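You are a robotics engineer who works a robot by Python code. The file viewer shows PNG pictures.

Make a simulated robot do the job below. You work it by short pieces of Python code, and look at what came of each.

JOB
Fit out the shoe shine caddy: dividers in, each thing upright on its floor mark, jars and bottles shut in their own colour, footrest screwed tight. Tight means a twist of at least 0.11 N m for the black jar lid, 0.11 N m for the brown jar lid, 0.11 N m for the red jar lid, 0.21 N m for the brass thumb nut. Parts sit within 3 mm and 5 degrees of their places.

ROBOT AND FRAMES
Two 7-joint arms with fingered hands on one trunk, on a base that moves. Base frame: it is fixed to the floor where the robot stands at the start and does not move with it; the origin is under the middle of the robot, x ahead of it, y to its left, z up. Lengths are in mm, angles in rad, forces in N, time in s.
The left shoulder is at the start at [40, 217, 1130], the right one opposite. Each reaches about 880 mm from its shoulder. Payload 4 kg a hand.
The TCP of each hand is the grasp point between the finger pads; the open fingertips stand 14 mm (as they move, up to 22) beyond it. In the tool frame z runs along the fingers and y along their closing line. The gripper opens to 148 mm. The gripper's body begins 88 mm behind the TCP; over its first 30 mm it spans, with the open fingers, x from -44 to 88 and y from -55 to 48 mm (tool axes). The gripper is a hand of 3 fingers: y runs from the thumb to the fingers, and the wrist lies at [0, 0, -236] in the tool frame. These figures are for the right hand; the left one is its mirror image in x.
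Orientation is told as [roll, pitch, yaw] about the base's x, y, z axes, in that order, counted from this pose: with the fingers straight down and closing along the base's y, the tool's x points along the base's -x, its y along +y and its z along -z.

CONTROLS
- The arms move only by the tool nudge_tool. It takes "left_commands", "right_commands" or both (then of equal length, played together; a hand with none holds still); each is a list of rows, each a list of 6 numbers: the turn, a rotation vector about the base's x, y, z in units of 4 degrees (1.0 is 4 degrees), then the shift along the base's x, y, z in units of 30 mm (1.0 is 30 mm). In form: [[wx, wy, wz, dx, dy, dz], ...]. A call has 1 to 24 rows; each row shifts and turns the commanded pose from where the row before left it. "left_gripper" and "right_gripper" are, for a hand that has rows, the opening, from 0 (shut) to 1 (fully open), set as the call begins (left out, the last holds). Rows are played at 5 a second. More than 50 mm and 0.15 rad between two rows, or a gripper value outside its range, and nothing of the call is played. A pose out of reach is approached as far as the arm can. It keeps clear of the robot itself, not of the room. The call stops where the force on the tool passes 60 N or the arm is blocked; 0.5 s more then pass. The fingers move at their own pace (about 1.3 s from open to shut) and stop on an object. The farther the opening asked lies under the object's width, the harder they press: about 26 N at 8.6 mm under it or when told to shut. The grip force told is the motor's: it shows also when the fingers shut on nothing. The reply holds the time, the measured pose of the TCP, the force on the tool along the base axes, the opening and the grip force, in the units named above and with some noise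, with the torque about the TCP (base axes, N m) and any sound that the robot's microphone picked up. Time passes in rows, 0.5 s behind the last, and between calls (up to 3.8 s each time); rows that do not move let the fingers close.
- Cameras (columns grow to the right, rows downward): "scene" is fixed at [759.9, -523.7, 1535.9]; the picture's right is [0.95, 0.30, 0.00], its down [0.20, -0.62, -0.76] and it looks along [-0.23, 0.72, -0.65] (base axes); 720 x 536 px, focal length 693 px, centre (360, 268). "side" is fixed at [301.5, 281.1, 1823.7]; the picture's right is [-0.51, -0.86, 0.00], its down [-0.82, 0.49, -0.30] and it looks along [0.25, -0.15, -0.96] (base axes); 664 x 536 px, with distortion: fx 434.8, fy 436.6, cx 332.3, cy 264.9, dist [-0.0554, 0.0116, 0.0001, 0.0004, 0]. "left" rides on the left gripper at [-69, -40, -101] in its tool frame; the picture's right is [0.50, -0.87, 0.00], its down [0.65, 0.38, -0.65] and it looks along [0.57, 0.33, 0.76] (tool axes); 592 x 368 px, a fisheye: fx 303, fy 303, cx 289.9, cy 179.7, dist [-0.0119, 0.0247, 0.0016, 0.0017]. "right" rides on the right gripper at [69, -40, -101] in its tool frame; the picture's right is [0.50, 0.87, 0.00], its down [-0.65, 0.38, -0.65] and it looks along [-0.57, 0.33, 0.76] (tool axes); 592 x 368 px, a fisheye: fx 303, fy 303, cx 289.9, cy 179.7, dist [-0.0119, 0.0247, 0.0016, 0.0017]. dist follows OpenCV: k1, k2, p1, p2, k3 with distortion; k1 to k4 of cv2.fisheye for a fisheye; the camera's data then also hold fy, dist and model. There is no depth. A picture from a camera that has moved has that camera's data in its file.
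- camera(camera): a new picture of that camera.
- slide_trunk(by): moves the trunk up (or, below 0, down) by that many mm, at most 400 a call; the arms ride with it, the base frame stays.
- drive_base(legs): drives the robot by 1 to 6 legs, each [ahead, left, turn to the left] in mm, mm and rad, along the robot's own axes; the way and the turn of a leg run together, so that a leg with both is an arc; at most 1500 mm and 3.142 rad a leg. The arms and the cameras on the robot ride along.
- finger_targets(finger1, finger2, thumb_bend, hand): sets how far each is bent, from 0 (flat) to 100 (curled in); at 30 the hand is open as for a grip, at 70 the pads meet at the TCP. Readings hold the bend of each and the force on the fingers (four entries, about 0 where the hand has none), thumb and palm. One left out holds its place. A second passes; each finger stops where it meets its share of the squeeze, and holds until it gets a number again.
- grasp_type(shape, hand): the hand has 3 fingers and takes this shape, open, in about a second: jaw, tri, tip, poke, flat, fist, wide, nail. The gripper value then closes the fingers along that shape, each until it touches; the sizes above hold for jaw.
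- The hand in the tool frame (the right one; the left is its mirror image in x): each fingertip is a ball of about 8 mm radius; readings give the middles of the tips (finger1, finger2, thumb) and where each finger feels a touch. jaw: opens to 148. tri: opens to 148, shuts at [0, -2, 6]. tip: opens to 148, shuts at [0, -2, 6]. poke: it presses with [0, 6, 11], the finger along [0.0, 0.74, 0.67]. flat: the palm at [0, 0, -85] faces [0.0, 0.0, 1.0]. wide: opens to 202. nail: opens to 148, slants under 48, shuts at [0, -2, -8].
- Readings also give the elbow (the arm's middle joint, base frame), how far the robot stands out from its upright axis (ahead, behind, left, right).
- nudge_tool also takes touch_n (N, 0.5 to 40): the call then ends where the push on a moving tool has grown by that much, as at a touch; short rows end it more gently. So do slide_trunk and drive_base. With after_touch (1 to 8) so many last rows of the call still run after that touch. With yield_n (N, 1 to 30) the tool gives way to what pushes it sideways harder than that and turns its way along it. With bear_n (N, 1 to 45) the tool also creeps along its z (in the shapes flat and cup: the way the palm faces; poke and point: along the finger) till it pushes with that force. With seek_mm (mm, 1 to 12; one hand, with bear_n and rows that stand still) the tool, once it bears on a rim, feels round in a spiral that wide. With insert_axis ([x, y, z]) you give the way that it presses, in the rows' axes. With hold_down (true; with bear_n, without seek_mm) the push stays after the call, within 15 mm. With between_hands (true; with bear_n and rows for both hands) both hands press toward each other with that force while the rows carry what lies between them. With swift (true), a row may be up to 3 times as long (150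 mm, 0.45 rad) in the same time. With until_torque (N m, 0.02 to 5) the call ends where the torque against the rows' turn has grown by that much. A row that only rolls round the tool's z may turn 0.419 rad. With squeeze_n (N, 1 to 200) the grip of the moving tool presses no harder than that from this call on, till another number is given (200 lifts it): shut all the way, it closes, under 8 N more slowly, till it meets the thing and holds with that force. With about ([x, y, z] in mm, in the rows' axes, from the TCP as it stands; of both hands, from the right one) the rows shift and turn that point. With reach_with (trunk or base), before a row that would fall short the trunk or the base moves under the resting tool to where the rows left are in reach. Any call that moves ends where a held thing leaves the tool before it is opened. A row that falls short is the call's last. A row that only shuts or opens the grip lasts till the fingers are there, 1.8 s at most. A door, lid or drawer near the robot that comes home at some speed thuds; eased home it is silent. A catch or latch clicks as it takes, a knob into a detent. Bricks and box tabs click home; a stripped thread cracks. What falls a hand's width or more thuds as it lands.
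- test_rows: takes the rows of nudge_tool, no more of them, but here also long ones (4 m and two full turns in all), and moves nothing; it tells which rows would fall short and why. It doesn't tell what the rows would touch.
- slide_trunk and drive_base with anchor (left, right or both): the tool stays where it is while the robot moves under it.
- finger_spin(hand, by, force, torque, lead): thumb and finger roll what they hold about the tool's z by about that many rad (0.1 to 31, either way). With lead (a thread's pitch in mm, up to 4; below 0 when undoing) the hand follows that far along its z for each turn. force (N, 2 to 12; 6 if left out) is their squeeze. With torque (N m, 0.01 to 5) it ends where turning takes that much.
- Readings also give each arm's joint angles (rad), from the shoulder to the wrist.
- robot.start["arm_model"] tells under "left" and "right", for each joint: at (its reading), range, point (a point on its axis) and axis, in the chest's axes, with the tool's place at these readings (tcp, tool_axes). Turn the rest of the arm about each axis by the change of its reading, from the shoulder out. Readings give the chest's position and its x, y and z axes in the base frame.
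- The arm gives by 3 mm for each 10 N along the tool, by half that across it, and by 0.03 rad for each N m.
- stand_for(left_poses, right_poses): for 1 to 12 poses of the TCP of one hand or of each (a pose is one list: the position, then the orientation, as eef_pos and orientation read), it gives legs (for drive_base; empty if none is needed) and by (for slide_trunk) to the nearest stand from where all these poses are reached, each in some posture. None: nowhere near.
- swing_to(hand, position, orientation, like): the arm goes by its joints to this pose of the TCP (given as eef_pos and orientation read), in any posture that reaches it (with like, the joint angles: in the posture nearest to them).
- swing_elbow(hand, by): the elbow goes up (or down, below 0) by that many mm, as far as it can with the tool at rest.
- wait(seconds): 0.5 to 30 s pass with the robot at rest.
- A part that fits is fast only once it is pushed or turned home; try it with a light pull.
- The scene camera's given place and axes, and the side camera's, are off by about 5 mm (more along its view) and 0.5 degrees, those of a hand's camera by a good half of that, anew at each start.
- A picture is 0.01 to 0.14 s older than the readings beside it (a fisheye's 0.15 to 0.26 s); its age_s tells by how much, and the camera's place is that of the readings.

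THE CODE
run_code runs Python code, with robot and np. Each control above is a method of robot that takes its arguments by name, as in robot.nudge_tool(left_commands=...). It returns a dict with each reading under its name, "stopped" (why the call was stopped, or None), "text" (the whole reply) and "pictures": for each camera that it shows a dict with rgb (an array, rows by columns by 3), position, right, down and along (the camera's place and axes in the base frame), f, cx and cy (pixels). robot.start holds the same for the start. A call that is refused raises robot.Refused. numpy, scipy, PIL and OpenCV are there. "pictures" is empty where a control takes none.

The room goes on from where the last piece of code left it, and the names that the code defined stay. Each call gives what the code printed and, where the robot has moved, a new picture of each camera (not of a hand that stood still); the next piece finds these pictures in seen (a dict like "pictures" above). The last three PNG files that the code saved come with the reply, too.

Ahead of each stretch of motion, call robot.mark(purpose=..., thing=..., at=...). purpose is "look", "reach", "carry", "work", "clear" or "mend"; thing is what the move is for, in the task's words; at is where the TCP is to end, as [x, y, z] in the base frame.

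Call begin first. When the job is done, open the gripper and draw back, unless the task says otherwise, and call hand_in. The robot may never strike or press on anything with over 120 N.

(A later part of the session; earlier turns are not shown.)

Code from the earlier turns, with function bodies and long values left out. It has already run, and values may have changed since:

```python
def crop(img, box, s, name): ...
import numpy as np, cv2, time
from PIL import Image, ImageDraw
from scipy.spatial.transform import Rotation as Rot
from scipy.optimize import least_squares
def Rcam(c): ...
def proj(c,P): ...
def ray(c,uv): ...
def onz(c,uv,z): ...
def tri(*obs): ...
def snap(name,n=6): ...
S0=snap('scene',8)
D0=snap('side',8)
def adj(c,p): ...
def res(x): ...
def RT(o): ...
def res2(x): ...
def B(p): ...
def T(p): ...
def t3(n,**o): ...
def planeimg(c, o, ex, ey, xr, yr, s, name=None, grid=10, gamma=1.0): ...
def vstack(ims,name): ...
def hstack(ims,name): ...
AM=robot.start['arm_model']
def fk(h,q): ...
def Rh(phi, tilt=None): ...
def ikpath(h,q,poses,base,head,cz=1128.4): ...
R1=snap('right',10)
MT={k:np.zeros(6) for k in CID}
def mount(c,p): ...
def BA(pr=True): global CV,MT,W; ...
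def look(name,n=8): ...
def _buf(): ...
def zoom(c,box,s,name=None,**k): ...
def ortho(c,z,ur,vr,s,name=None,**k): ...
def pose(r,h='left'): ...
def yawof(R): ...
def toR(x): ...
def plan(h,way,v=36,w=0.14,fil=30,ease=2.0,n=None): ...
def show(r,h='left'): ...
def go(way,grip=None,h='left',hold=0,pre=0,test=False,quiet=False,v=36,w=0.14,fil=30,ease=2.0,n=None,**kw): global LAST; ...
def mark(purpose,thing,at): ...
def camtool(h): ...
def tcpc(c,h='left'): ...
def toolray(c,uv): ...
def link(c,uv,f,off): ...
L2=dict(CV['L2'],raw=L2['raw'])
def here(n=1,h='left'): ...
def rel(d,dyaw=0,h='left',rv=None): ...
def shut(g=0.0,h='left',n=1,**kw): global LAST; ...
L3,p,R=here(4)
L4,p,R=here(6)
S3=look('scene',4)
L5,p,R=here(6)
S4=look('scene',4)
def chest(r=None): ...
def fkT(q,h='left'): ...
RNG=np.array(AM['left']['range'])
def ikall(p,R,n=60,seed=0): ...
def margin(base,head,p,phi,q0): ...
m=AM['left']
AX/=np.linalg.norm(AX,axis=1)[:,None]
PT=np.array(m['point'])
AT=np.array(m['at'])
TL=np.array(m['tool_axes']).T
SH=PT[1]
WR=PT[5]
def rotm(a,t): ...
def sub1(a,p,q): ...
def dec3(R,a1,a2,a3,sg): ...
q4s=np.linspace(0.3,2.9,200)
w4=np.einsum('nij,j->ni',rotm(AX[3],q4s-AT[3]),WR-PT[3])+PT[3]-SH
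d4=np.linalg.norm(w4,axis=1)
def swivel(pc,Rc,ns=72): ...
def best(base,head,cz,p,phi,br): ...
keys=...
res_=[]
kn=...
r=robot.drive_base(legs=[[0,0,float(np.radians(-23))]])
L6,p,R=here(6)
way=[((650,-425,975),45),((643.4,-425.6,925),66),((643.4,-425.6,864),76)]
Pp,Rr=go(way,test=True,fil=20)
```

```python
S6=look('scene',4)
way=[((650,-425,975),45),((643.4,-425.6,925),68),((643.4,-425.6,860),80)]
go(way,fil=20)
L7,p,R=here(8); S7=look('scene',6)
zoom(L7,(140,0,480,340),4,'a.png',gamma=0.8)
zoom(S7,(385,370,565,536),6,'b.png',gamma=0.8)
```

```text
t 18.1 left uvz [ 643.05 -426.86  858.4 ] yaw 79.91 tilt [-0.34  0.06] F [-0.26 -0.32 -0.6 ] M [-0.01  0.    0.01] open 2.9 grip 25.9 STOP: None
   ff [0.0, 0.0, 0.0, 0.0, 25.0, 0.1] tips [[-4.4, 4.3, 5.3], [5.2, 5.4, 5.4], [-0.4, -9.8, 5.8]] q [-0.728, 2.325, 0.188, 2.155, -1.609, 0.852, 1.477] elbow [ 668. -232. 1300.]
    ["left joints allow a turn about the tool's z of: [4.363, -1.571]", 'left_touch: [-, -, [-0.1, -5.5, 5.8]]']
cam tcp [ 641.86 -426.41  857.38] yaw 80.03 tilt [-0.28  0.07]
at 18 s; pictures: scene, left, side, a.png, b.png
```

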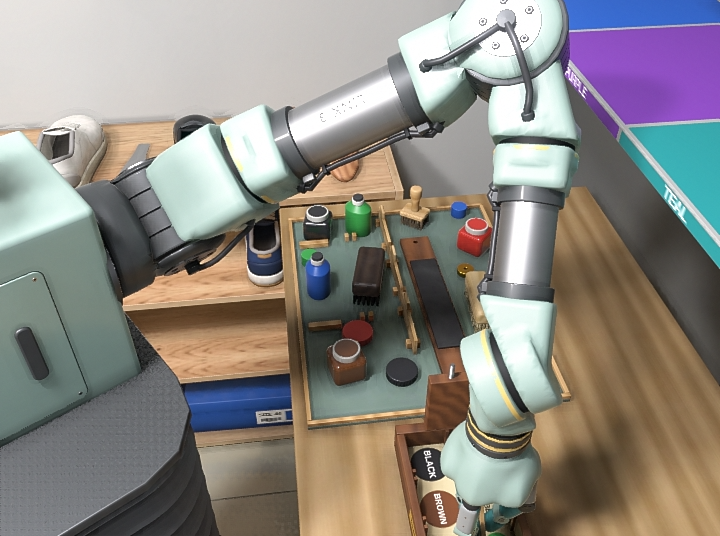

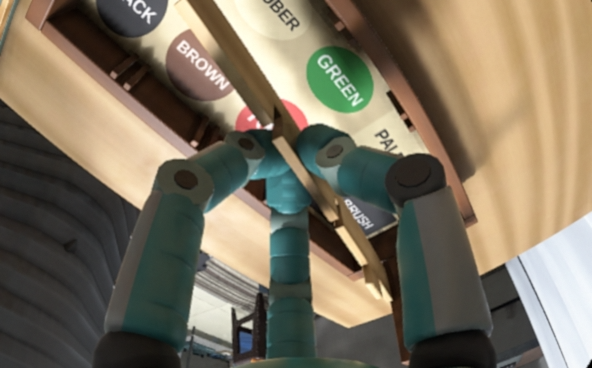

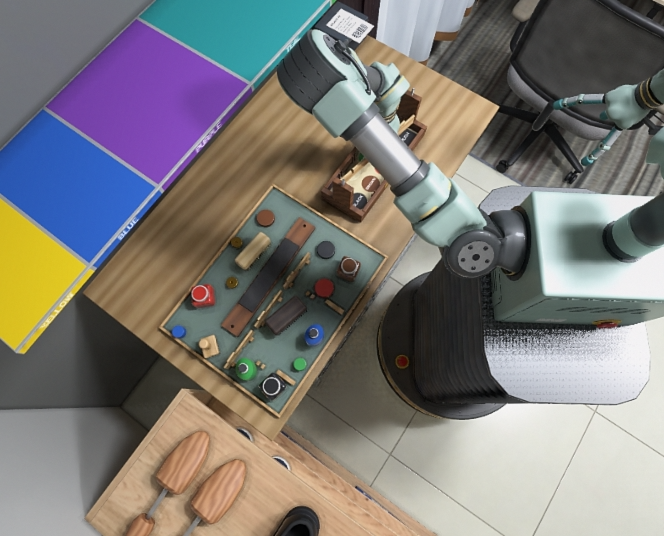

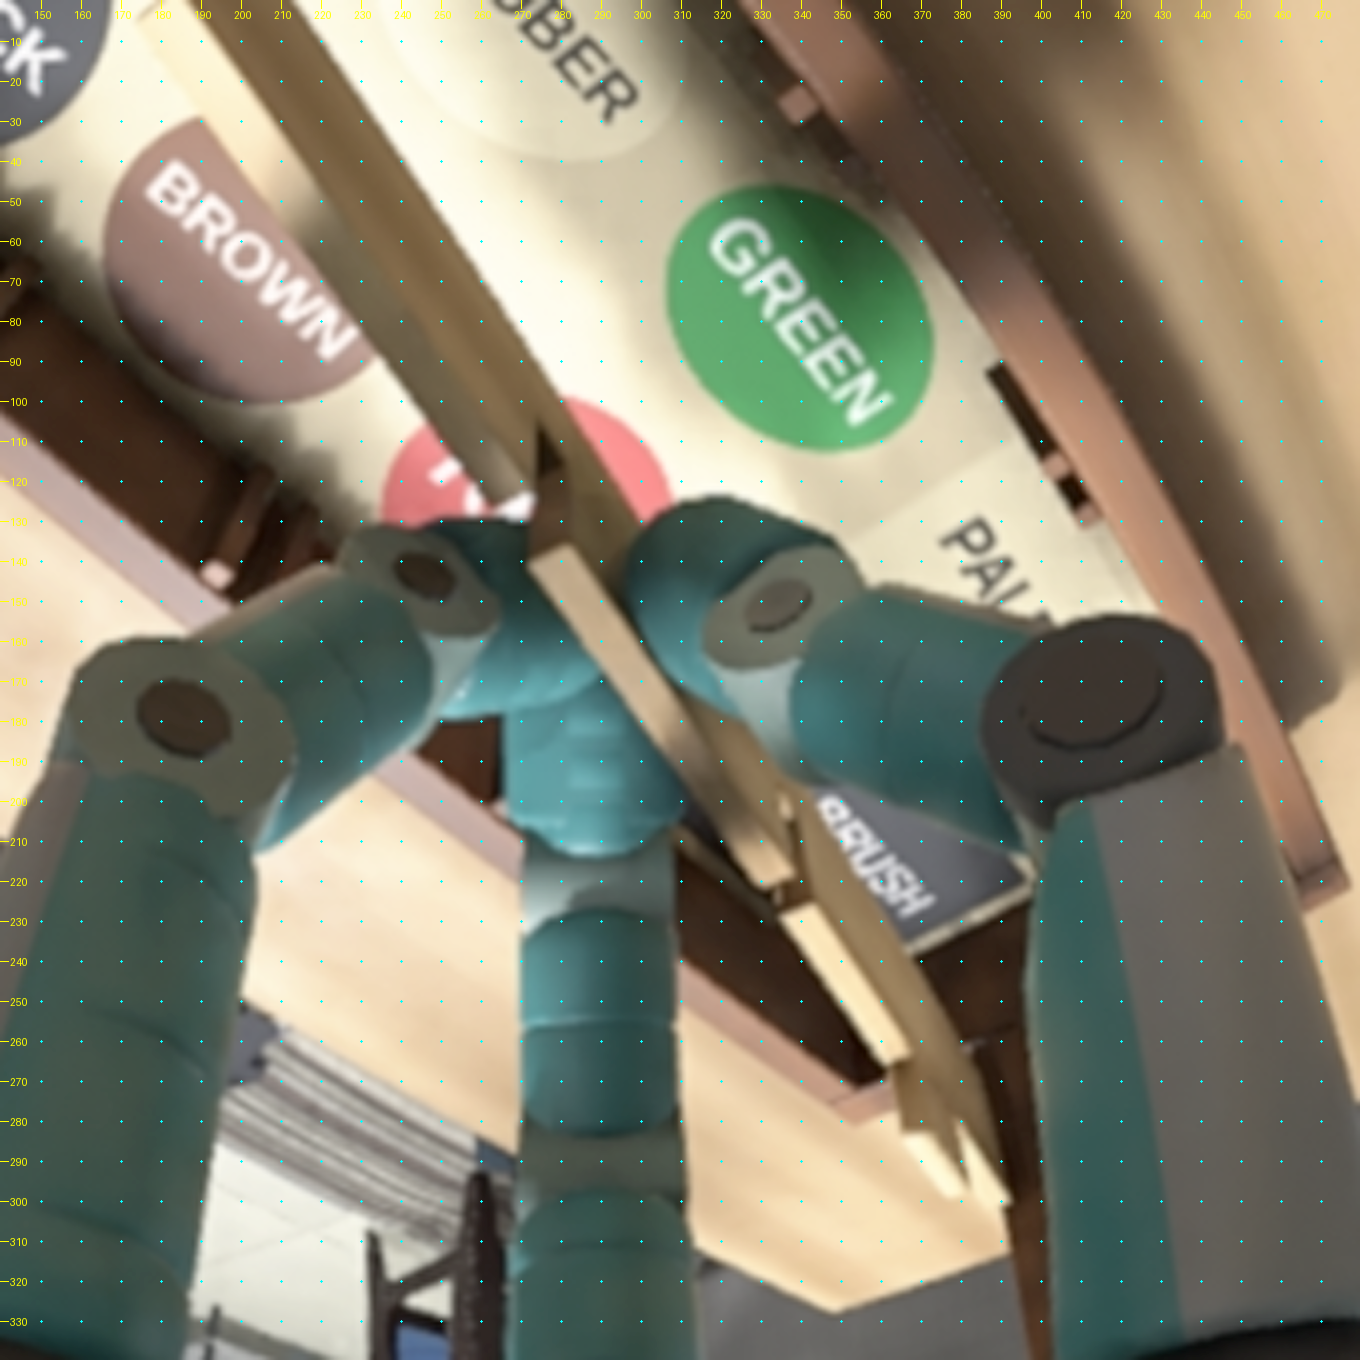

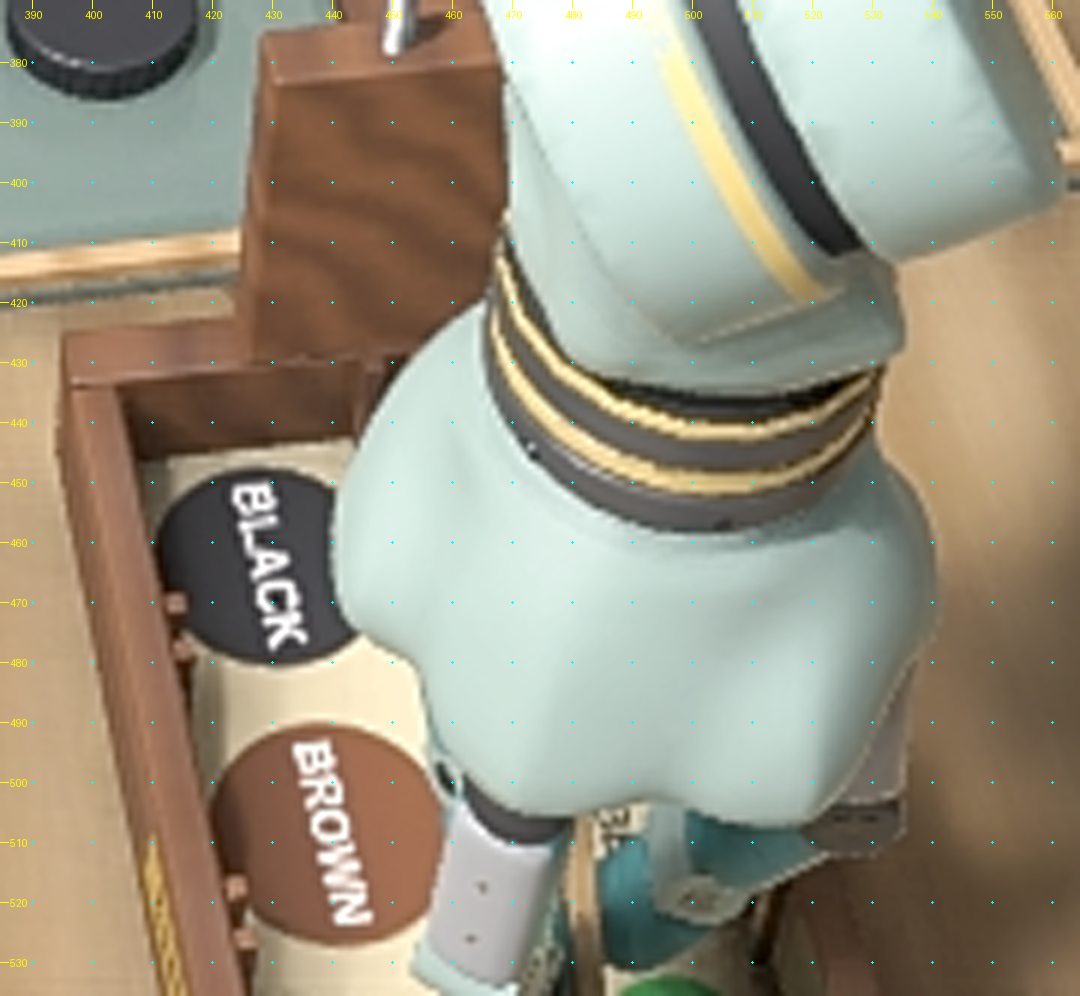

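```python
from scipy.ndimage import map_coordinates, gaussian_filter
def seg(a,b,step=3.,m=1.5):
    a=np.array(a,float);b=np.array(b,float);L=np.linalg.norm(b-a);n=max(2,int(L/step)); t=np.linspace(min(m/L,.3),1-min(m/L,.3),n)[:,None]
    return a+(b-a)*t, np.tile((b-a)/L,(n,1))
def segn(a,b,n):
    a=np.array(a,float);b=np.array(b,float);L=np.linalg.norm(b-a); t=((np.arange(n)+.5)/n)[:,None]
    return a+(b-a)*t, np.tile((b-a)/L,(n,1))
def ell(c,ra,rb=None,n=40):
    rb=rb or ra; t=np.linspace(0,2*np.pi,n,endpoint=False); d=np.stack([-ra*np.sin(t),rb*np.cos(t),0*t],1)
    return np.array(c,float)+np.stack([ra*np.cos(t),rb*np.sin(t),0*t],1), d/np.linalg.norm(d,axis=1)[:,None]
def cat(L): return np.concatenate([x[0] for x in L]),np.concatenate([x[1] for x in L])
def rect(a0,a1,b0,b1,z,na,nb): return [segn((a0,b0,z),(a1,b0,z),na),segn((a0,b1,z),(a1,b1,z),na),segn((a0,b0,z),(a0,b1,z),nb),segn((a1,b0,z),(a1,b1,z),nb)]
CD=dict(Lh=145.5,Wh=52.5,t=9.,te=14.,H=28.5,pw=25.,Hp=117.,af=-24.5,ab=30.5,b0=117.5,pit=61.,rm=23.5,rb=17.7,bd=-141.,g=6.,gw=3.1,Hr=27.)
def caddy(d=CD):
    Lh,Wh,t,te,H,pw,Hp=[d[k] for k in ['Lh','Wh','t','te','H','pw','Hp']]; E=[]
    for i in range(3):
        E.append(ell((d['af'],d['b0']-i*d['pit'],0),d['rm']))
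        if i!=1: E.append(ell((d['ab'],d['b0']-i*d['pit'],0),d['rb'],d['rm']))
    E+=rect(d['af']-d['rm'],d['af']+d['rm'],d['bd'],d['b0']-3*d['pit']+d['rm'],0,10,20)
    E+=rect(-Wh,Wh,-Lh,Lh,0,16,40)
    for s in (1,-1):
        E+=[segn((s*Wh,-Lh,H),(s*Wh,Lh,H),40),segn((s*(Wh+t),-Lh-te,H),(s*(Wh+t),Lh+te,H),40)]
        for s2 in (1,-1):
            E+=[segn((s2*pw,s*Lh,H),(s2*Wh,s*Lh,H),6),segn((s2*pw,s*(Lh+te),H),(s2*(Wh+t),s*(Lh+te),H),6)]
            E+=[segn((s2*pw,s*Lh,H),(s2*pw,s*Lh,Hp),10),segn((s2*pw,s*(Lh+te),H),(s2*pw,s*(Lh+te),Hp),10)]
        E+=rect(-pw,pw,s*Lh,s*(Lh+te),Hp,8,3)
    bx=[((s*Wh,-Lh,-8),(s*(Wh+t),Lh,H)) for s in (1,-1)]+[((-Wh-t,s*Lh,-8),(Wh+t,s*(Lh+te),H)) for s in (1,-1)]+[((-pw,s*Lh,0),(pw,s*(Lh+te),Hp)) for s in (1,-1)]
    return cat(E),bx
def xf(ps,R0=np.eye(3)): return np.array(ps[:3]),Rot.from_rotvec(np.radians(ps[3:6])).as_matrix()@R0
def hidden(o,P,boxes,eps=0.35):
    # o, P in the boxes' frame
    D=P-o; hid=np.zeros(len(P),bool)
    for a,b in boxes:
        lo=np.minimum(a,b)+eps; hi=np.maximum(a,b)-eps
        with np.errstate(divide='ignore',invalid='ignore'):
            t1=(lo-o)/D; t2=(hi-o)/D
        tn=np.minimum(t1,t2).max(1); tf=np.maximum(t1,t2).min(1); hid|=(tn<tf)&(tn<1)&(tf>0)
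    return hid
def fingerpts(r):
    j2=(np.interp(r,[8,22,50,82],[45,53,62,68.5]),np.interp(r,[8,22,50,82],[-34,-36,-39,-43.5]))
    j3=(np.interp(r,[8,22,50,82],[23,36,58,80]),np.interp(r,[8,22,50,82],[-5,-5,-5,-11]))
    return np.array([(38,-84),j2,j3,(r,np.interp(r,[8,22,45,82],[5.5,6,9,6]))])
FD=np.array([[-.866,.5],[.866,.5],[0,-1.]])
def handballs(rs):
    out=[]
    for dr,r in zip(FD,np.broadcast_to(rs,3)):
        q=fingerpts(r)
        for i,rad in enumerate((10.5,9.5,9)):
            for t in np.linspace(0,1,(10,7,5)[i]):
                x=q[i]*(1-t)+q[i+1]*t; out.append([dr[0]*x[0],dr[1]*x[0],x[1],rad])
    return np.array(out)
def handhid(c,P,rs,grow=2.5):
    p,R=tcpc(c); Bl=handballs(rs); o=R.T@(T(c['position'])-p); Q=(P-p)@R; D=Q-o; L=np.linalg.norm(D,axis=1); D=D/L[:,None]
    Cc=Bl[:,:3]-o; t=D@Cc.T; d2=(Cc**2).sum(1)[None]-t**2
    return ((d2<(Bl[:,3]+grow)**2)&(t<L[:,None]+3)&(t>0)).any(1)
def findedges(c,P,D,sr,thr=4):
    if '_f' not in c: c['_f']=gaussian_filter(c['rgb'].astype(float),(.5,.5,0))
    im=c['_f']; a=proj(c,B(P)); b=proj(c,B(P+D*.5)); tg=b-a; ln=np.linalg.norm(tg,axis=1); tg/=np.maximum(ln,1e-9)[:,None]; n=np.stack([-tg[:,1],tg[:,0]],1)
    ss=np.arange(-sr-1,sr+1.01,.25); prof=0
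    for k in (-1,0,1):
        X=a[:,None]+n[:,None]*ss[None,:,None]+tg[:,None]*k
        prof=prof+np.stack([map_coordinates(im[...,j],[X[...,1],X[...,0]],order=1,mode='nearest') for j in range(3)],-1)/3
    g=np.linalg.norm(prof[:,4:]-prof[:,:-4],axis=2); s2=ss[2:-2]; g=gaussian_filter(g,(0,1.5))
    i=(g*np.exp(-.5*(s2/(sr*1.2))**2)).argmax(1); ar=np.arange(len(P))
    for _ in range(4):
        i=np.clip(i,1,len(s2)-2); i=i+(g[ar,i+1]>g[ar,i]).astype(int)-(g[ar,i-1]>g[ar,i]).astype(int)
    ok=(i>0)&(i<len(s2)-1); i=np.clip(i,1,len(s2)-2); y0,y1,y2=g[ar,i-1],g[ar,i],g[ar,i+1]
    off=s2[i]+.25*np.clip(.5*(y0-y2)/np.minimum(y0-2*y1+y2,-1e-6),-1,1)
    H,Wd=im.shape[:2]; front=((B(P)-c['position'])@np.array(c['along']))>10
    ok&=(y1>thr)&(a[:,0]>3)&(a[:,0]<Wd-4)&(a[:,1]>3)&(a[:,1]<H-4)&(ln>.05)&front
    return a+n*off[:,None],n,ok,np.minimum(1,y1/15)
def efit(x0,fn,srs=(4,2.5,1.5,1.5),prior=None,sig=0.4,pr=True):
    # fn(x,vis) -> list of (cam,P,D,visible or None)
    x=np.array(x0,float)
    for sr in srs:
        M=[]
        for c,P,D,vis in fn(x,True):
            q,n,ok,w=findedges(c,P,D,sr); M.append((q,n,ok&vis,w))
        def f(y):
            o=[(((proj(c,B(P[m[2]]))-m[0][m[2]])*m[1][m[2]]).sum(1)*m[3][m[2]]/sig) for (c,P,D,_),m in zip(fn(y,False),M)]
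            if prior is not None: o.append(prior(y))
            return np.concatenate(o)
        npr=len(prior(x)) if prior is not None else 0
        def loss(z):
            k=max(1.,(sr/2)**2*2); r=np.array([k*np.log1p(z/k),1/(1+z/k),-1/k/(1+z/k)**2])
            if npr: r[0,-npr:]=z[-npr:]; r[1,-npr:]=1; r[2,-npr:]=0
            return r
        s=least_squares(f,x,loss=loss,x_scale='jac',max_nfev=15); x=s.x
    e=s.fun[:len(s.fun)-npr]
    try: sd=np.sqrt(np.diag(np.linalg.pinv(s.jac.T@s.jac)))
    except Exception: sd=None
    if pr: print('edges',[int(m[2].sum()) for m in M],'median px %.2f'%(np.median(np.abs(e))*sig))
    return x,sd
def dots(c,box,s,Ps,name=None,gamma=.8,grid=0):
    im=zoom(c,box,s,gamma=gamma,grid=grid); d=ImageDraw.Draw(im)
    for P,col in zip(Ps,[(255,0,255),(0,255,255),(255,255,0),(255,0,0)]):
        if not len(P): continue
        for u,v in proj(c,B(P)):
            X,Y=(u-max(box[0],0)+.5)*s-.5,(v-max(box[1],0)+.5)*s-.5; d.ellipse([X-1,Y-1,X+1,Y+1],fill=col)
    if name: im.save(name)
    return im
DD=dict(L=290.,h=30.,t=5.,tab0=41.5,tab1=67.5,th=14.,sw=3.)
def longdiv(d=DD):
    # frame: x along the divider from its middle (+x = tab end), y across, z down from the top edge
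    L,h,t=d['L']/2,d['h'],d['t']/2; sl=[-L+58,-L+119,-L+180]; E=[]
    xs=[-L]+[x+s*d['sw'] for x in sl for s in (-1,1)]+[L-d['tab1'],L-d['tab0'],L]
    for i in range(0,10,2): E+=rect(xs[i],xs[i+1],-t,t,0,14,2)
    E+=rect(L-d['tab1'],L-d['tab0'],-t,t,-d['th'],6,2)
    for s in (1,-1):
        E+=[segn((-L,s*t,h),(L,s*t,h),70)]+[segn((e*L,s*t,0),(e*L,s*t,h),6) for e in (1,-1)]
        for x in xs[1:7]: E.append(segn((x,s*t,0),(x,s*t,14),3))
    bx=[((xs[i],-t,0),(xs[i+1],t,h)) for i in range(0,10,2)]+[((-L,-t,15),(L,t,h)),((L-d['tab1'],-t,-d['th']),(L-d['tab0'],t,h))]
    return cat(E),bx
for k,c in [('L3',L3),('L5',L5),('L6',L6),('L7',L7)]: pass
# divider relative to the hand, from four pictures with different backgrounds, plus the scene camera
hv=[L4,L5,L6,L7]; sv=[(S3,L4),(S4,L5),(S6,L6)]
dk=['L','h','t','tab0','tab1','th','sw']
def fdiv(x,vis):
    (P,D),bx=longdiv(dict(zip(dk,x[6:13]))); o,Rd=xf(x[:6]); out=[]
    for j,(c,hc) in enumerate([(c,c) for c in hv]+sv):
        p,R=tcpc(hc); oo=p+R@o; RR=R@Rd
        if j>=len(hv): oo=oo+x[13+3*(j-len(hv)):16+3*(j-len(hv))]
        Pw=oo+P@RR.T; v=None
        if vis:
            v=~hidden(RR.T@(T(c['position'])-oo),P,bx)
            if j<len(hv): v&=~handhid(c,Pw,9,1.0)
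            else: v&=np.abs(P[:,0]-10)>(62 if j<len(hv)+2 else 35)
        out.append((c,Pw,D@RR.T,v))
    return out
x0=np.r_[4.5,-3.3,-1.5,0,0,0,[DD[k] for k in dk],np.zeros(9)]
xd,sd=efit(x0,fdiv,srs=(6,4,2.5,1.5,1.5),prior=lambda x:np.r_[(x[6:13]-x0[6:13])/np.array([1,1,.3,2,2,2,.3]),x[13:]/2,x[3]/5])
print(xd,'\n',sd)
o=fdiv(xd,True)
hstack([dots(L6,(160,0,420,320),3,[o[2][1][o[2][3]]]),dots(L5,(230,100,410,320),3,[o[1][1][o[1][3]]])],'a.png')
dots(S6,(360,390,700,490),4,[o[6][1][o[6][3]]],'b.png')
```

```text
edges [186, 186, 189, 182, 164, 170, 209] median px 0.22
[  3.    -4.48  -0.88  -2.25  -0.64   0.68 290.17  29.59   4.8   40.31  65.53  13.5    3.25   0.45   3.01  -1.69  -1.11   3.65  -0.89  -0.     5.43
  -2.26] 
 [0.15 0.04 0.11 0.1  0.04 0.02 0.24 0.16 0.03 0.23 0.2  0.1  0.04 0.36 0.75 0.94 0.35 0.7  0.83 0.32 0.37 0.56]
at 18 s; pictures: a.png, b.png
```

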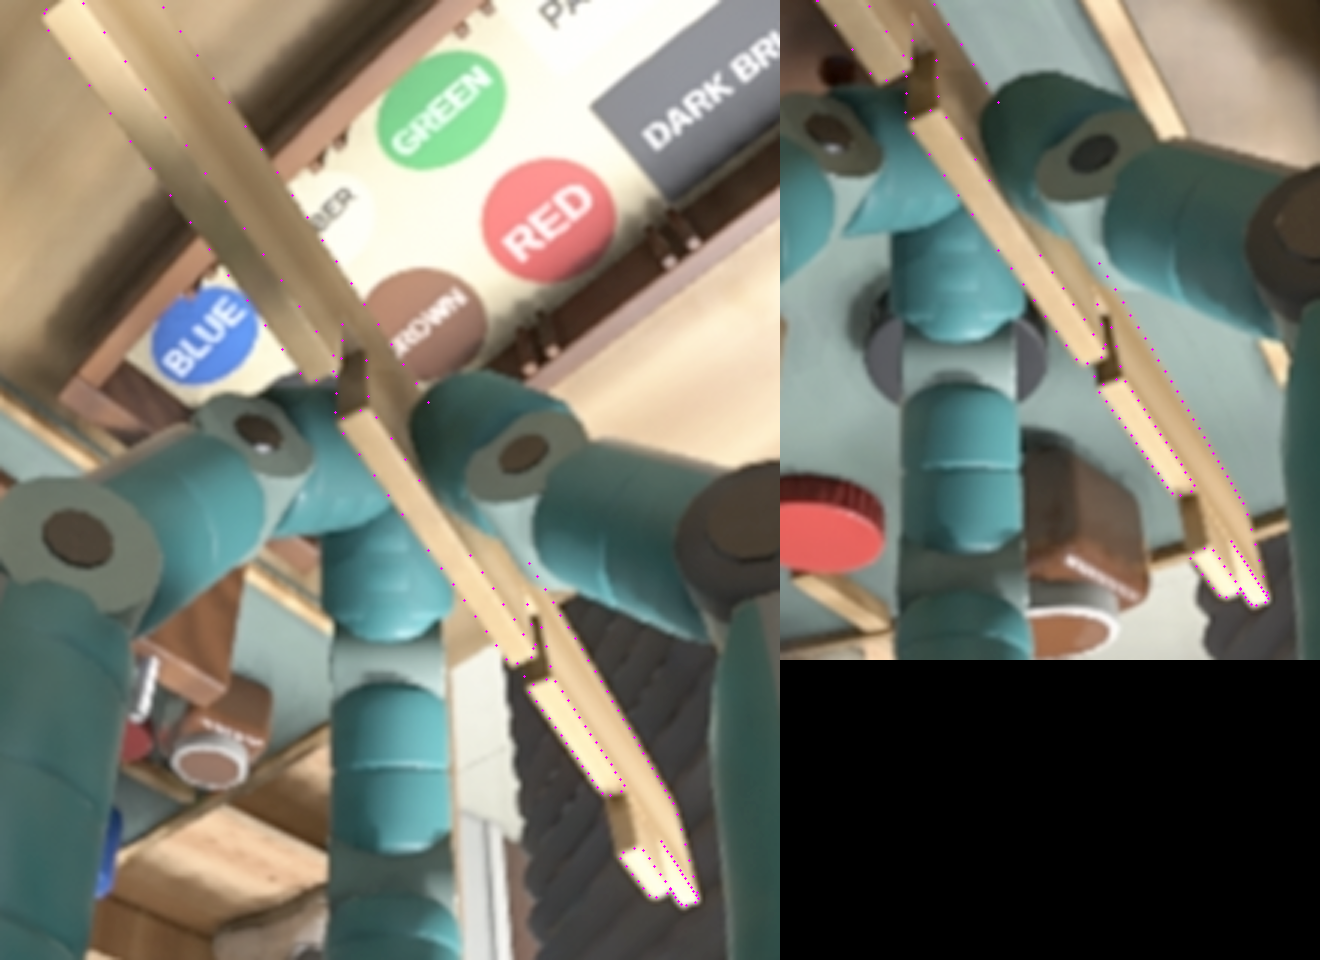

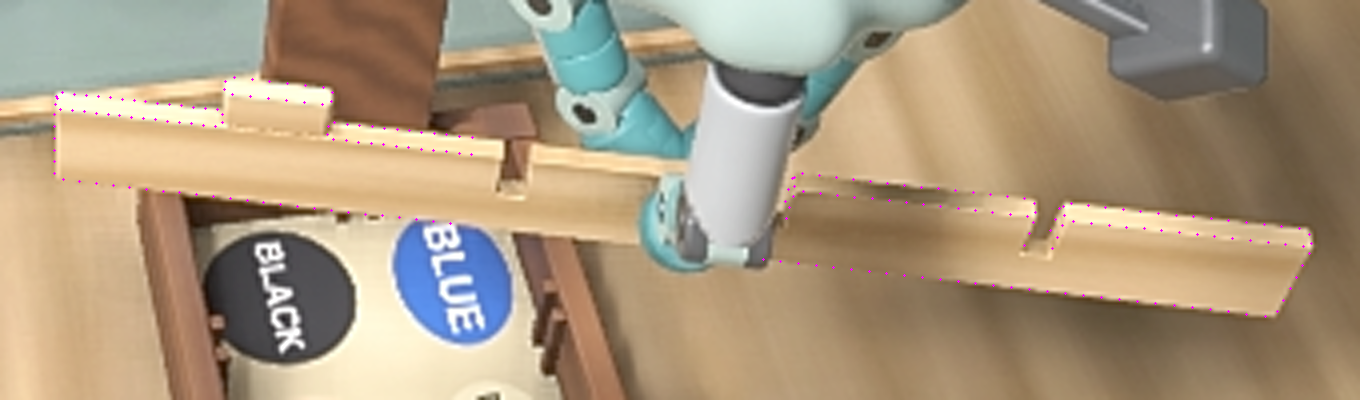

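```python
def divbox_hid(c,Pw):
    (P,D),bx=longdiv(dict(zip(dk,xd[6:13]))); o,Rd=xf(xd[:6]); p,R=tcpc(c); oo=p+R@o; RR=R@Rd
    return hidden(RR.T@(T(c['position'])-oo),(Pw-oo)@RR,bx,eps=-2)
Sm=mount(S0,MT['scene']); Dm=mount(D0,MT['side']); R1m=mount(R1,MT['right'])
cv=[(L7,9,True),(L6,9,True),(L5,9,True),(mount(L2['raw'],MT['left'])|{'raw':L2['raw']},22,False),(Sm,None,False),(Dm,None,False),(R1m,None,False)]
ck=['Lh','Wh','t','te','H','pw','Hp','af','ab','b0','rm','rb','bd']
CP0=np.array([641.,-429.5,794.5,0,0,-0.35])
def fcad(x,vis):
    d=dict(CD,**dict(zip(ck,x[:13]))); (P,D),bx=caddy(d); out=[]
    for j,(c,rs,dv) in enumerate(cv):
        o,Rd=xf(CP0+x[13+6*j:19+6*j]); Pw=o+P@Rd.T; v=None
        if vis:
            v=~hidden(Rd.T@(T(c['position'])-o),P,bx)
            if rs: v&=~handhid(c,Pw,rs)
            if dv: v&=~divbox_hid(c,Pw)
            if c is R1m: v&=proj(c,B(Pw))[:,0]<460
        out.append((c,Pw,D@Rd.T,v))
    return out
x0=np.r_[[CD[k] for k in ck],np.zeros(6*len(cv))]
xc,sd=efit(x0,fcad,srs=(6,4,2.5,1.5,1.5),prior=lambda x:np.r_[(x[:13]-x0[:13])/2,(x[13:].reshape(-1,6)/np.array([3,3,3,.3,.3,.5])).ravel()])
print(dict(zip(ck,xc[:13].round(2)))); print(xc[13:].reshape(-1,6)+CP0); print(sd[13:19])
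o=fcad(xc,True)
vstack([dots(L7,(20,0,500,300),2.7,[o[0][1][o[0][3]]]),dots(L6,(170,0,540,160),3.5,[o[1][1][o[1][3]]])],'a.png')
```

```text
edges [161, 334, 159, 196, 294, 516, 473] median px 0.14
{'Lh': np.float64(145.85), 'Wh': np.float64(52.68), 't': np.float64(9.2), 'te': np.float64(13.5), 'H': np.float64(29.33), 'pw': np.float64(25.48), 'Hp': np.float64(118.91), 'af': np.float64(-24.27), 'ab': np.float64(30.75), 'b0': np.float64(117.79), 'rm': np.float64(23.91), 'rb': np.float64(17.91), 'bd': np.float64(-141.09)}
[[ 642.12 -429.97  787.43    0.2    -0.05    0.37]
 [ 643.68 -432.11  792.72   -0.09    0.     -0.48]
 [ 642.69 -432.09  795.99   -0.34    0.06   -0.19]
 [ 642.34 -429.63  794.44   -0.08   -0.24   -0.35]
 [ 641.92 -429.02  792.84    0.02   -0.02   -0.44]
 [ 642.09 -430.82  790.79    0.01    0.05   -0.38]
 [ 643.1  -429.22  793.54   -0.08   -0.1    -0.4 ]]
[0.07 0.15 0.27 0.11 0.15 0.06]
at 18 s; pictures: a.png
```

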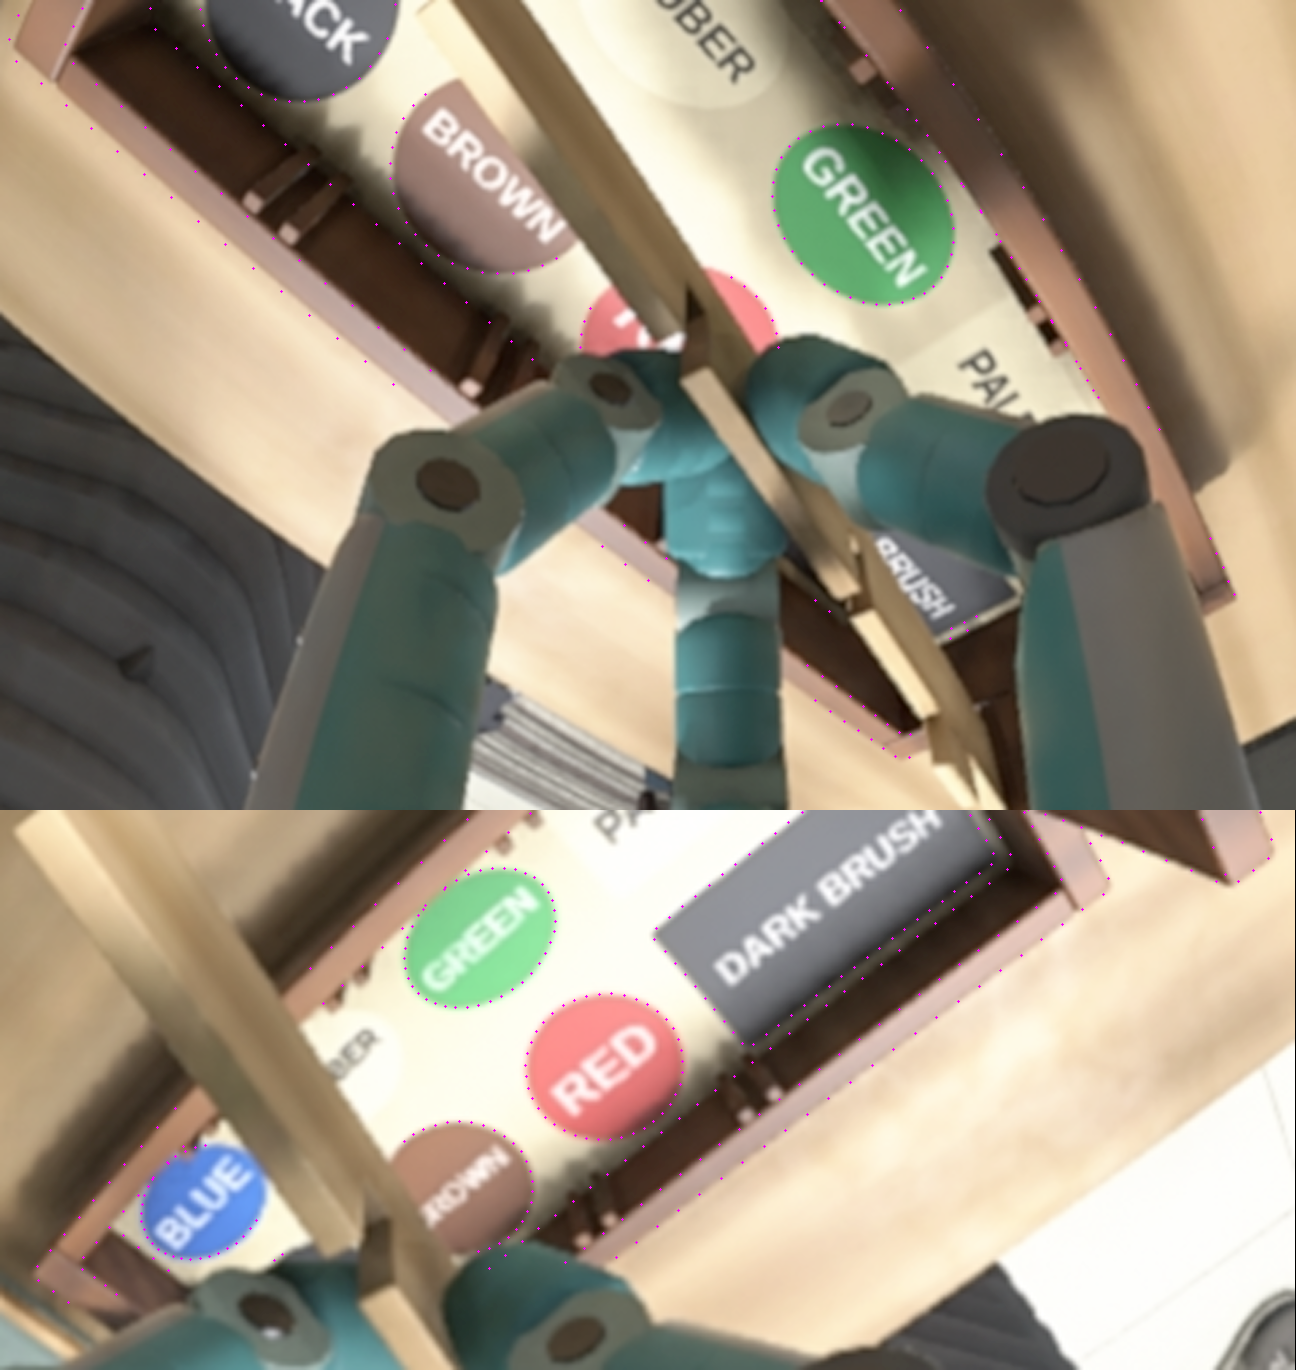

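```python
CD.update(Lh=145.5,Wh=52.5,t=9.,te=13.5,H=29.3,pw=25.,Hp=118.5,af=-24.5,ab=30.5,b0=117.5,rm=23.85,rb=17.85,bd=-141.)
def fitcaddy(c,rs=None,occ=None,x0=None,srs0=(12,8,4),srs=(3,2,1.5),sg=(4,4,4,.25,.25,.5),pr=True,extra=None):
    (P,D),bx=caddy(CD); x0=CP0 if x0 is None else np.array(x0); bx=bx+(extra or [])
    def mk(sel):
        def f(x,vis):
            o,Rd=xf(x); Pw=o+P@Rd.T; v=None
            if vis:
                v=~hidden(Rd.T@(T(c['position'])-o),P,bx)&sel
                if rs is not None: v&=~handhid(c,Pw,rs)
                if occ: v&=~occ(c,Pw)
            return [(c,Pw,D@Rd.T,v)]
        return f
    pri=lambda x:(x-CP0)/np.array(sg)
    x=x0
    if srs0: x,_=efit(x0,mk(np.arange(len(P))<200),srs=srs0,prior=pri,pr=False)
    f=mk(np.ones(len(P),bool)); x,sd=efit(x,f,srs=srs,prior=pri,pr=pr); o=f(x,True)[0]
    if pr: print('caddy',x,'sd',sd)
    return x,o[1][o[3]]
x7,P7=fitcaddy(L7,9,divbox_hid,x0=CP0+np.array([-1,-3,0,0,0,0])); x6,P6=fitcaddy(L6,9,divbox_hid)
vstack([dots(L7,(20,0,500,300),2.7,[P7]),dots(L6,(170,0,540,160),3.5,[P6])],'a.png')
```

```text
edges [211] median px 0.20
caddy [ 642.34 -429.81  787.23   -0.34   -0.13    0.47] sd [0.04 0.06 0.12 0.07 0.13 0.04]
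edges [331] median px 0.15
caddy [ 644.19 -431.98  793.74   -0.3    -0.14   -0.43] sd [0.07 0.06 0.16 0.09 0.1  0.04]
at 18 s; pictures: a.png
```

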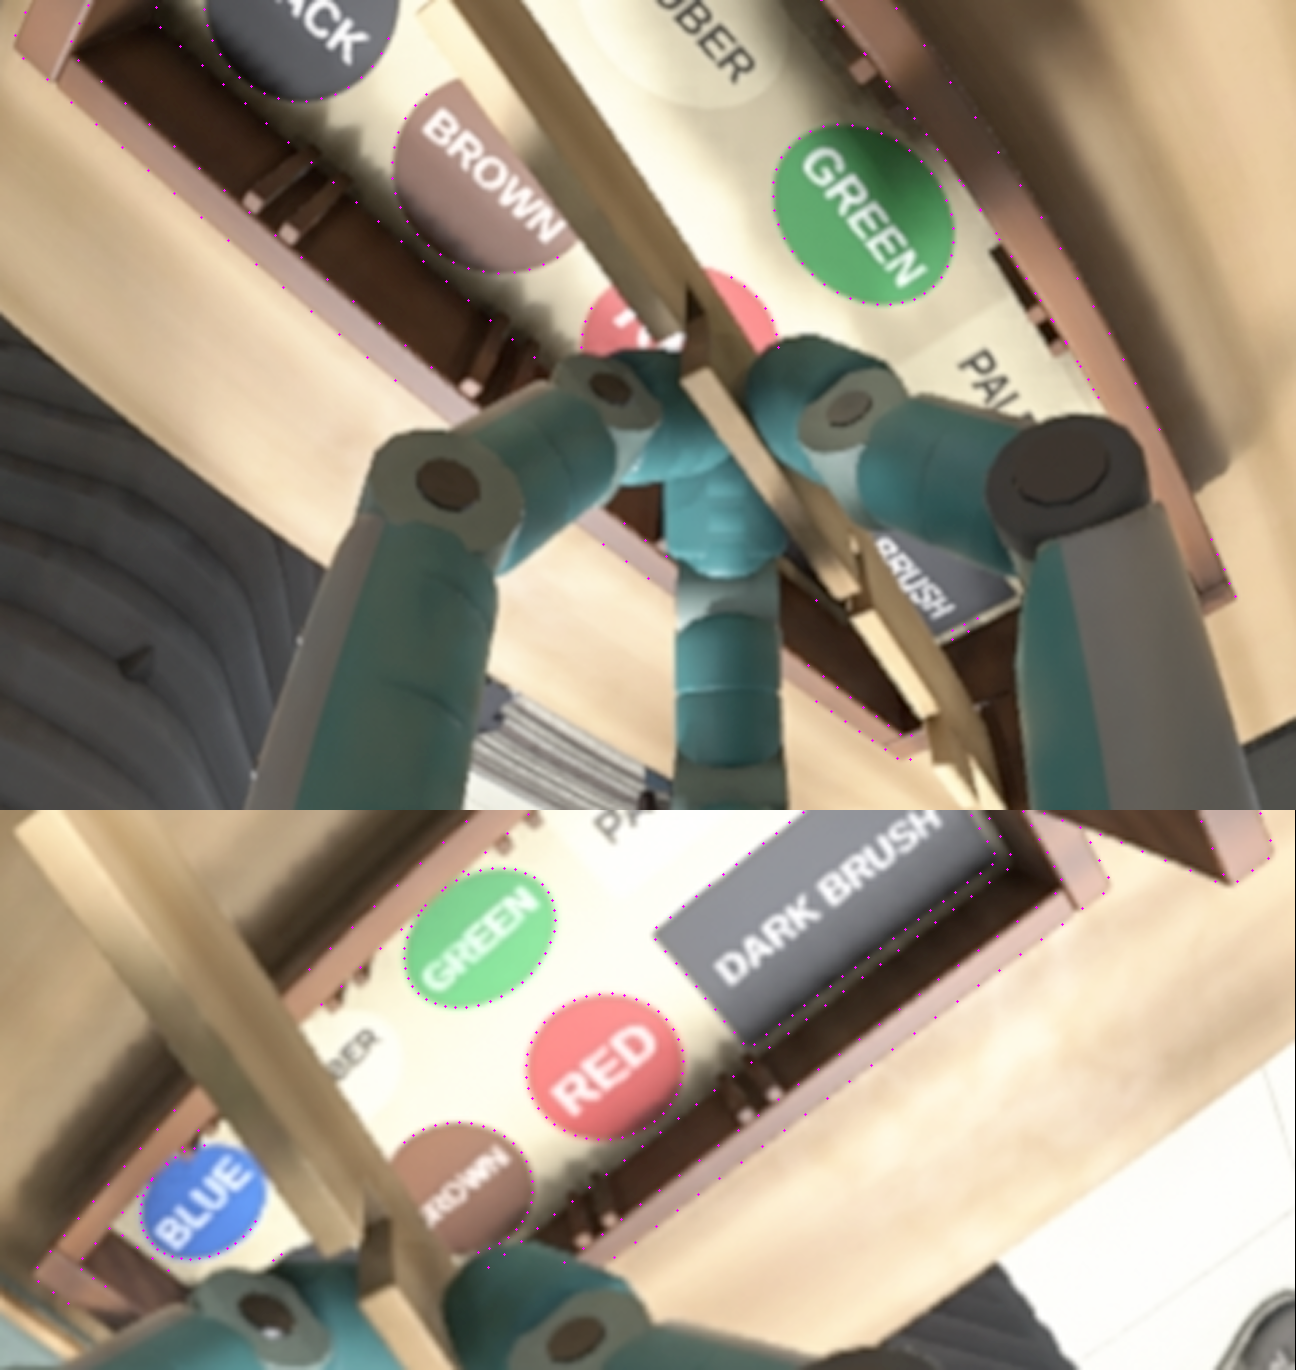

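```python
L8,p,R=here(8); print(L8['age_s'],L7['age_s'])
print(np.abs(L8['rgb'].astype(int)-L7['rgb']).mean())
x8,P8=fitcaddy(L8,9,divbox_hid)
dots(L8,(20,0,500,300),2.7,[P8],'a.png')
```

```text
cam tcp [ 641.86 -426.41  857.38] yaw 80.03 tilt [-0.28  0.07]
0.241 0.241
0.5382347360947904
edges [212] median px 0.20
caddy [ 642.35 -429.81  787.23   -0.33   -0.13    0.46] sd [0.04 0.06 0.12 0.07 0.13 0.04]
at 18 s; pictures: a.png
```

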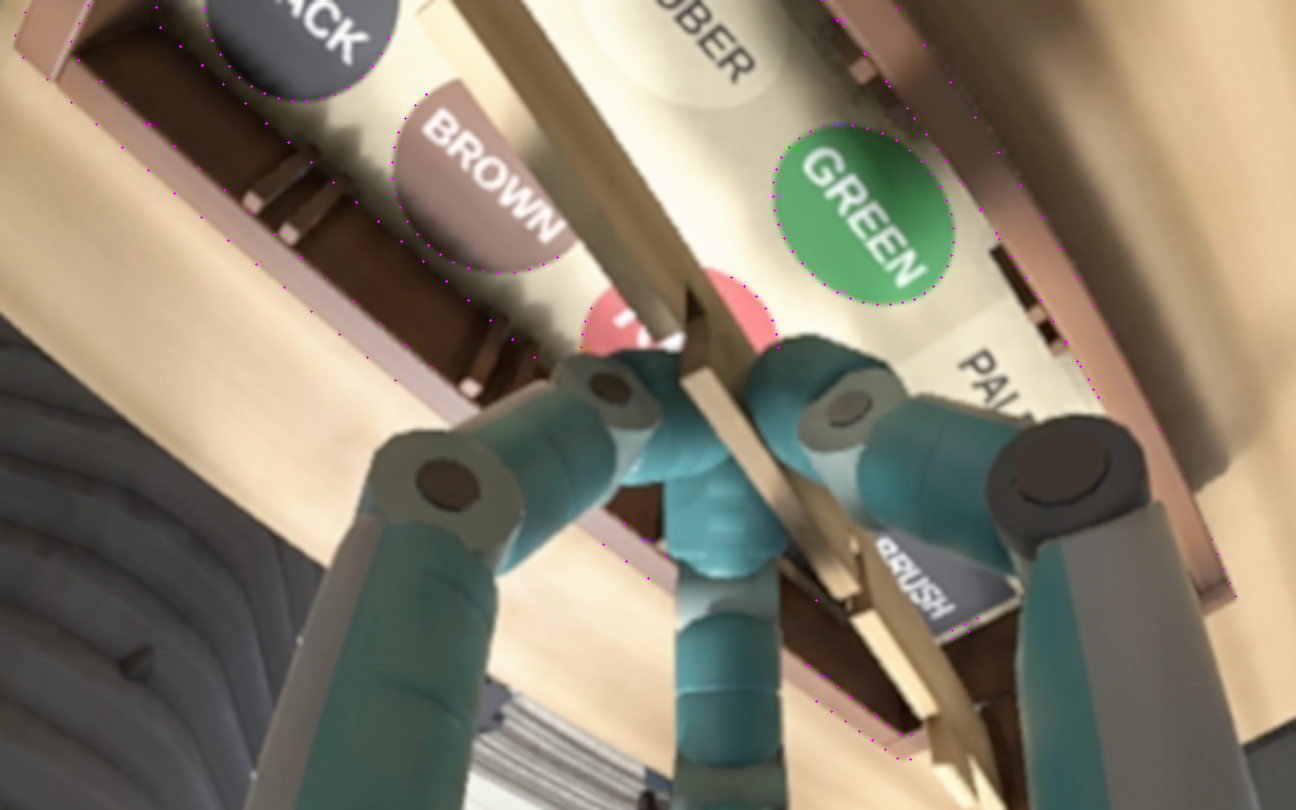

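```python
r=robot.wait(seconds=0.5); LAST=r; show(r)
L8,p,R=here(8)
x8,P8=fitcaddy(L8,9,divbox_hid)
dots(L8,(20,0,500,300),2.7,[P8],'a.png')
# caddy pose in the still pictures
for c,rs in [(L4,9)]:
    x_,_=fitcaddy(c,rs,divbox_hid)
```

```text
t 18.6 left uvz [ 643.09 -426.77  858.5 ] yaw 79.85 tilt [-0.34  0.06] F [-1.02 -0.3  -0.4 ] M [-0.02  0.01  0.01] open 2.9 grip 25.8 STOP: None
   ff [0.1, 0.1, 0.0, 0.0, 25.1, 0.0] tips [[-4.4, 4.3, 5.3], [5.2, 5.4, 5.4], [-0.4, -9.8, 5.8]] q [-0.728, 2.325, 0.188, 2.155, -1.611, 0.852, 1.475] elbow [ 668. -232. 1300.]
    ['left_touch: [-, -, [0.3, -5.9, 6.6]]']
cam tcp [ 641.98 -426.34  857.57] yaw 79.95 tilt [-0.25  0.04]
edges [211] median px 0.22
caddy [ 642.74 -428.95  792.02   -0.17   -0.31   -0.13] sd [0.04 0.06 0.11 0.07 0.12 0.05]
edges [126] median px 0.14
caddy [ 643.12 -429.94  793.48   -0.03   -0.07   -0.31] sd [0.25 0.15 0.14 0.07 0.07 0.06]
at 19 s; pictures: scene, side, a.png
```

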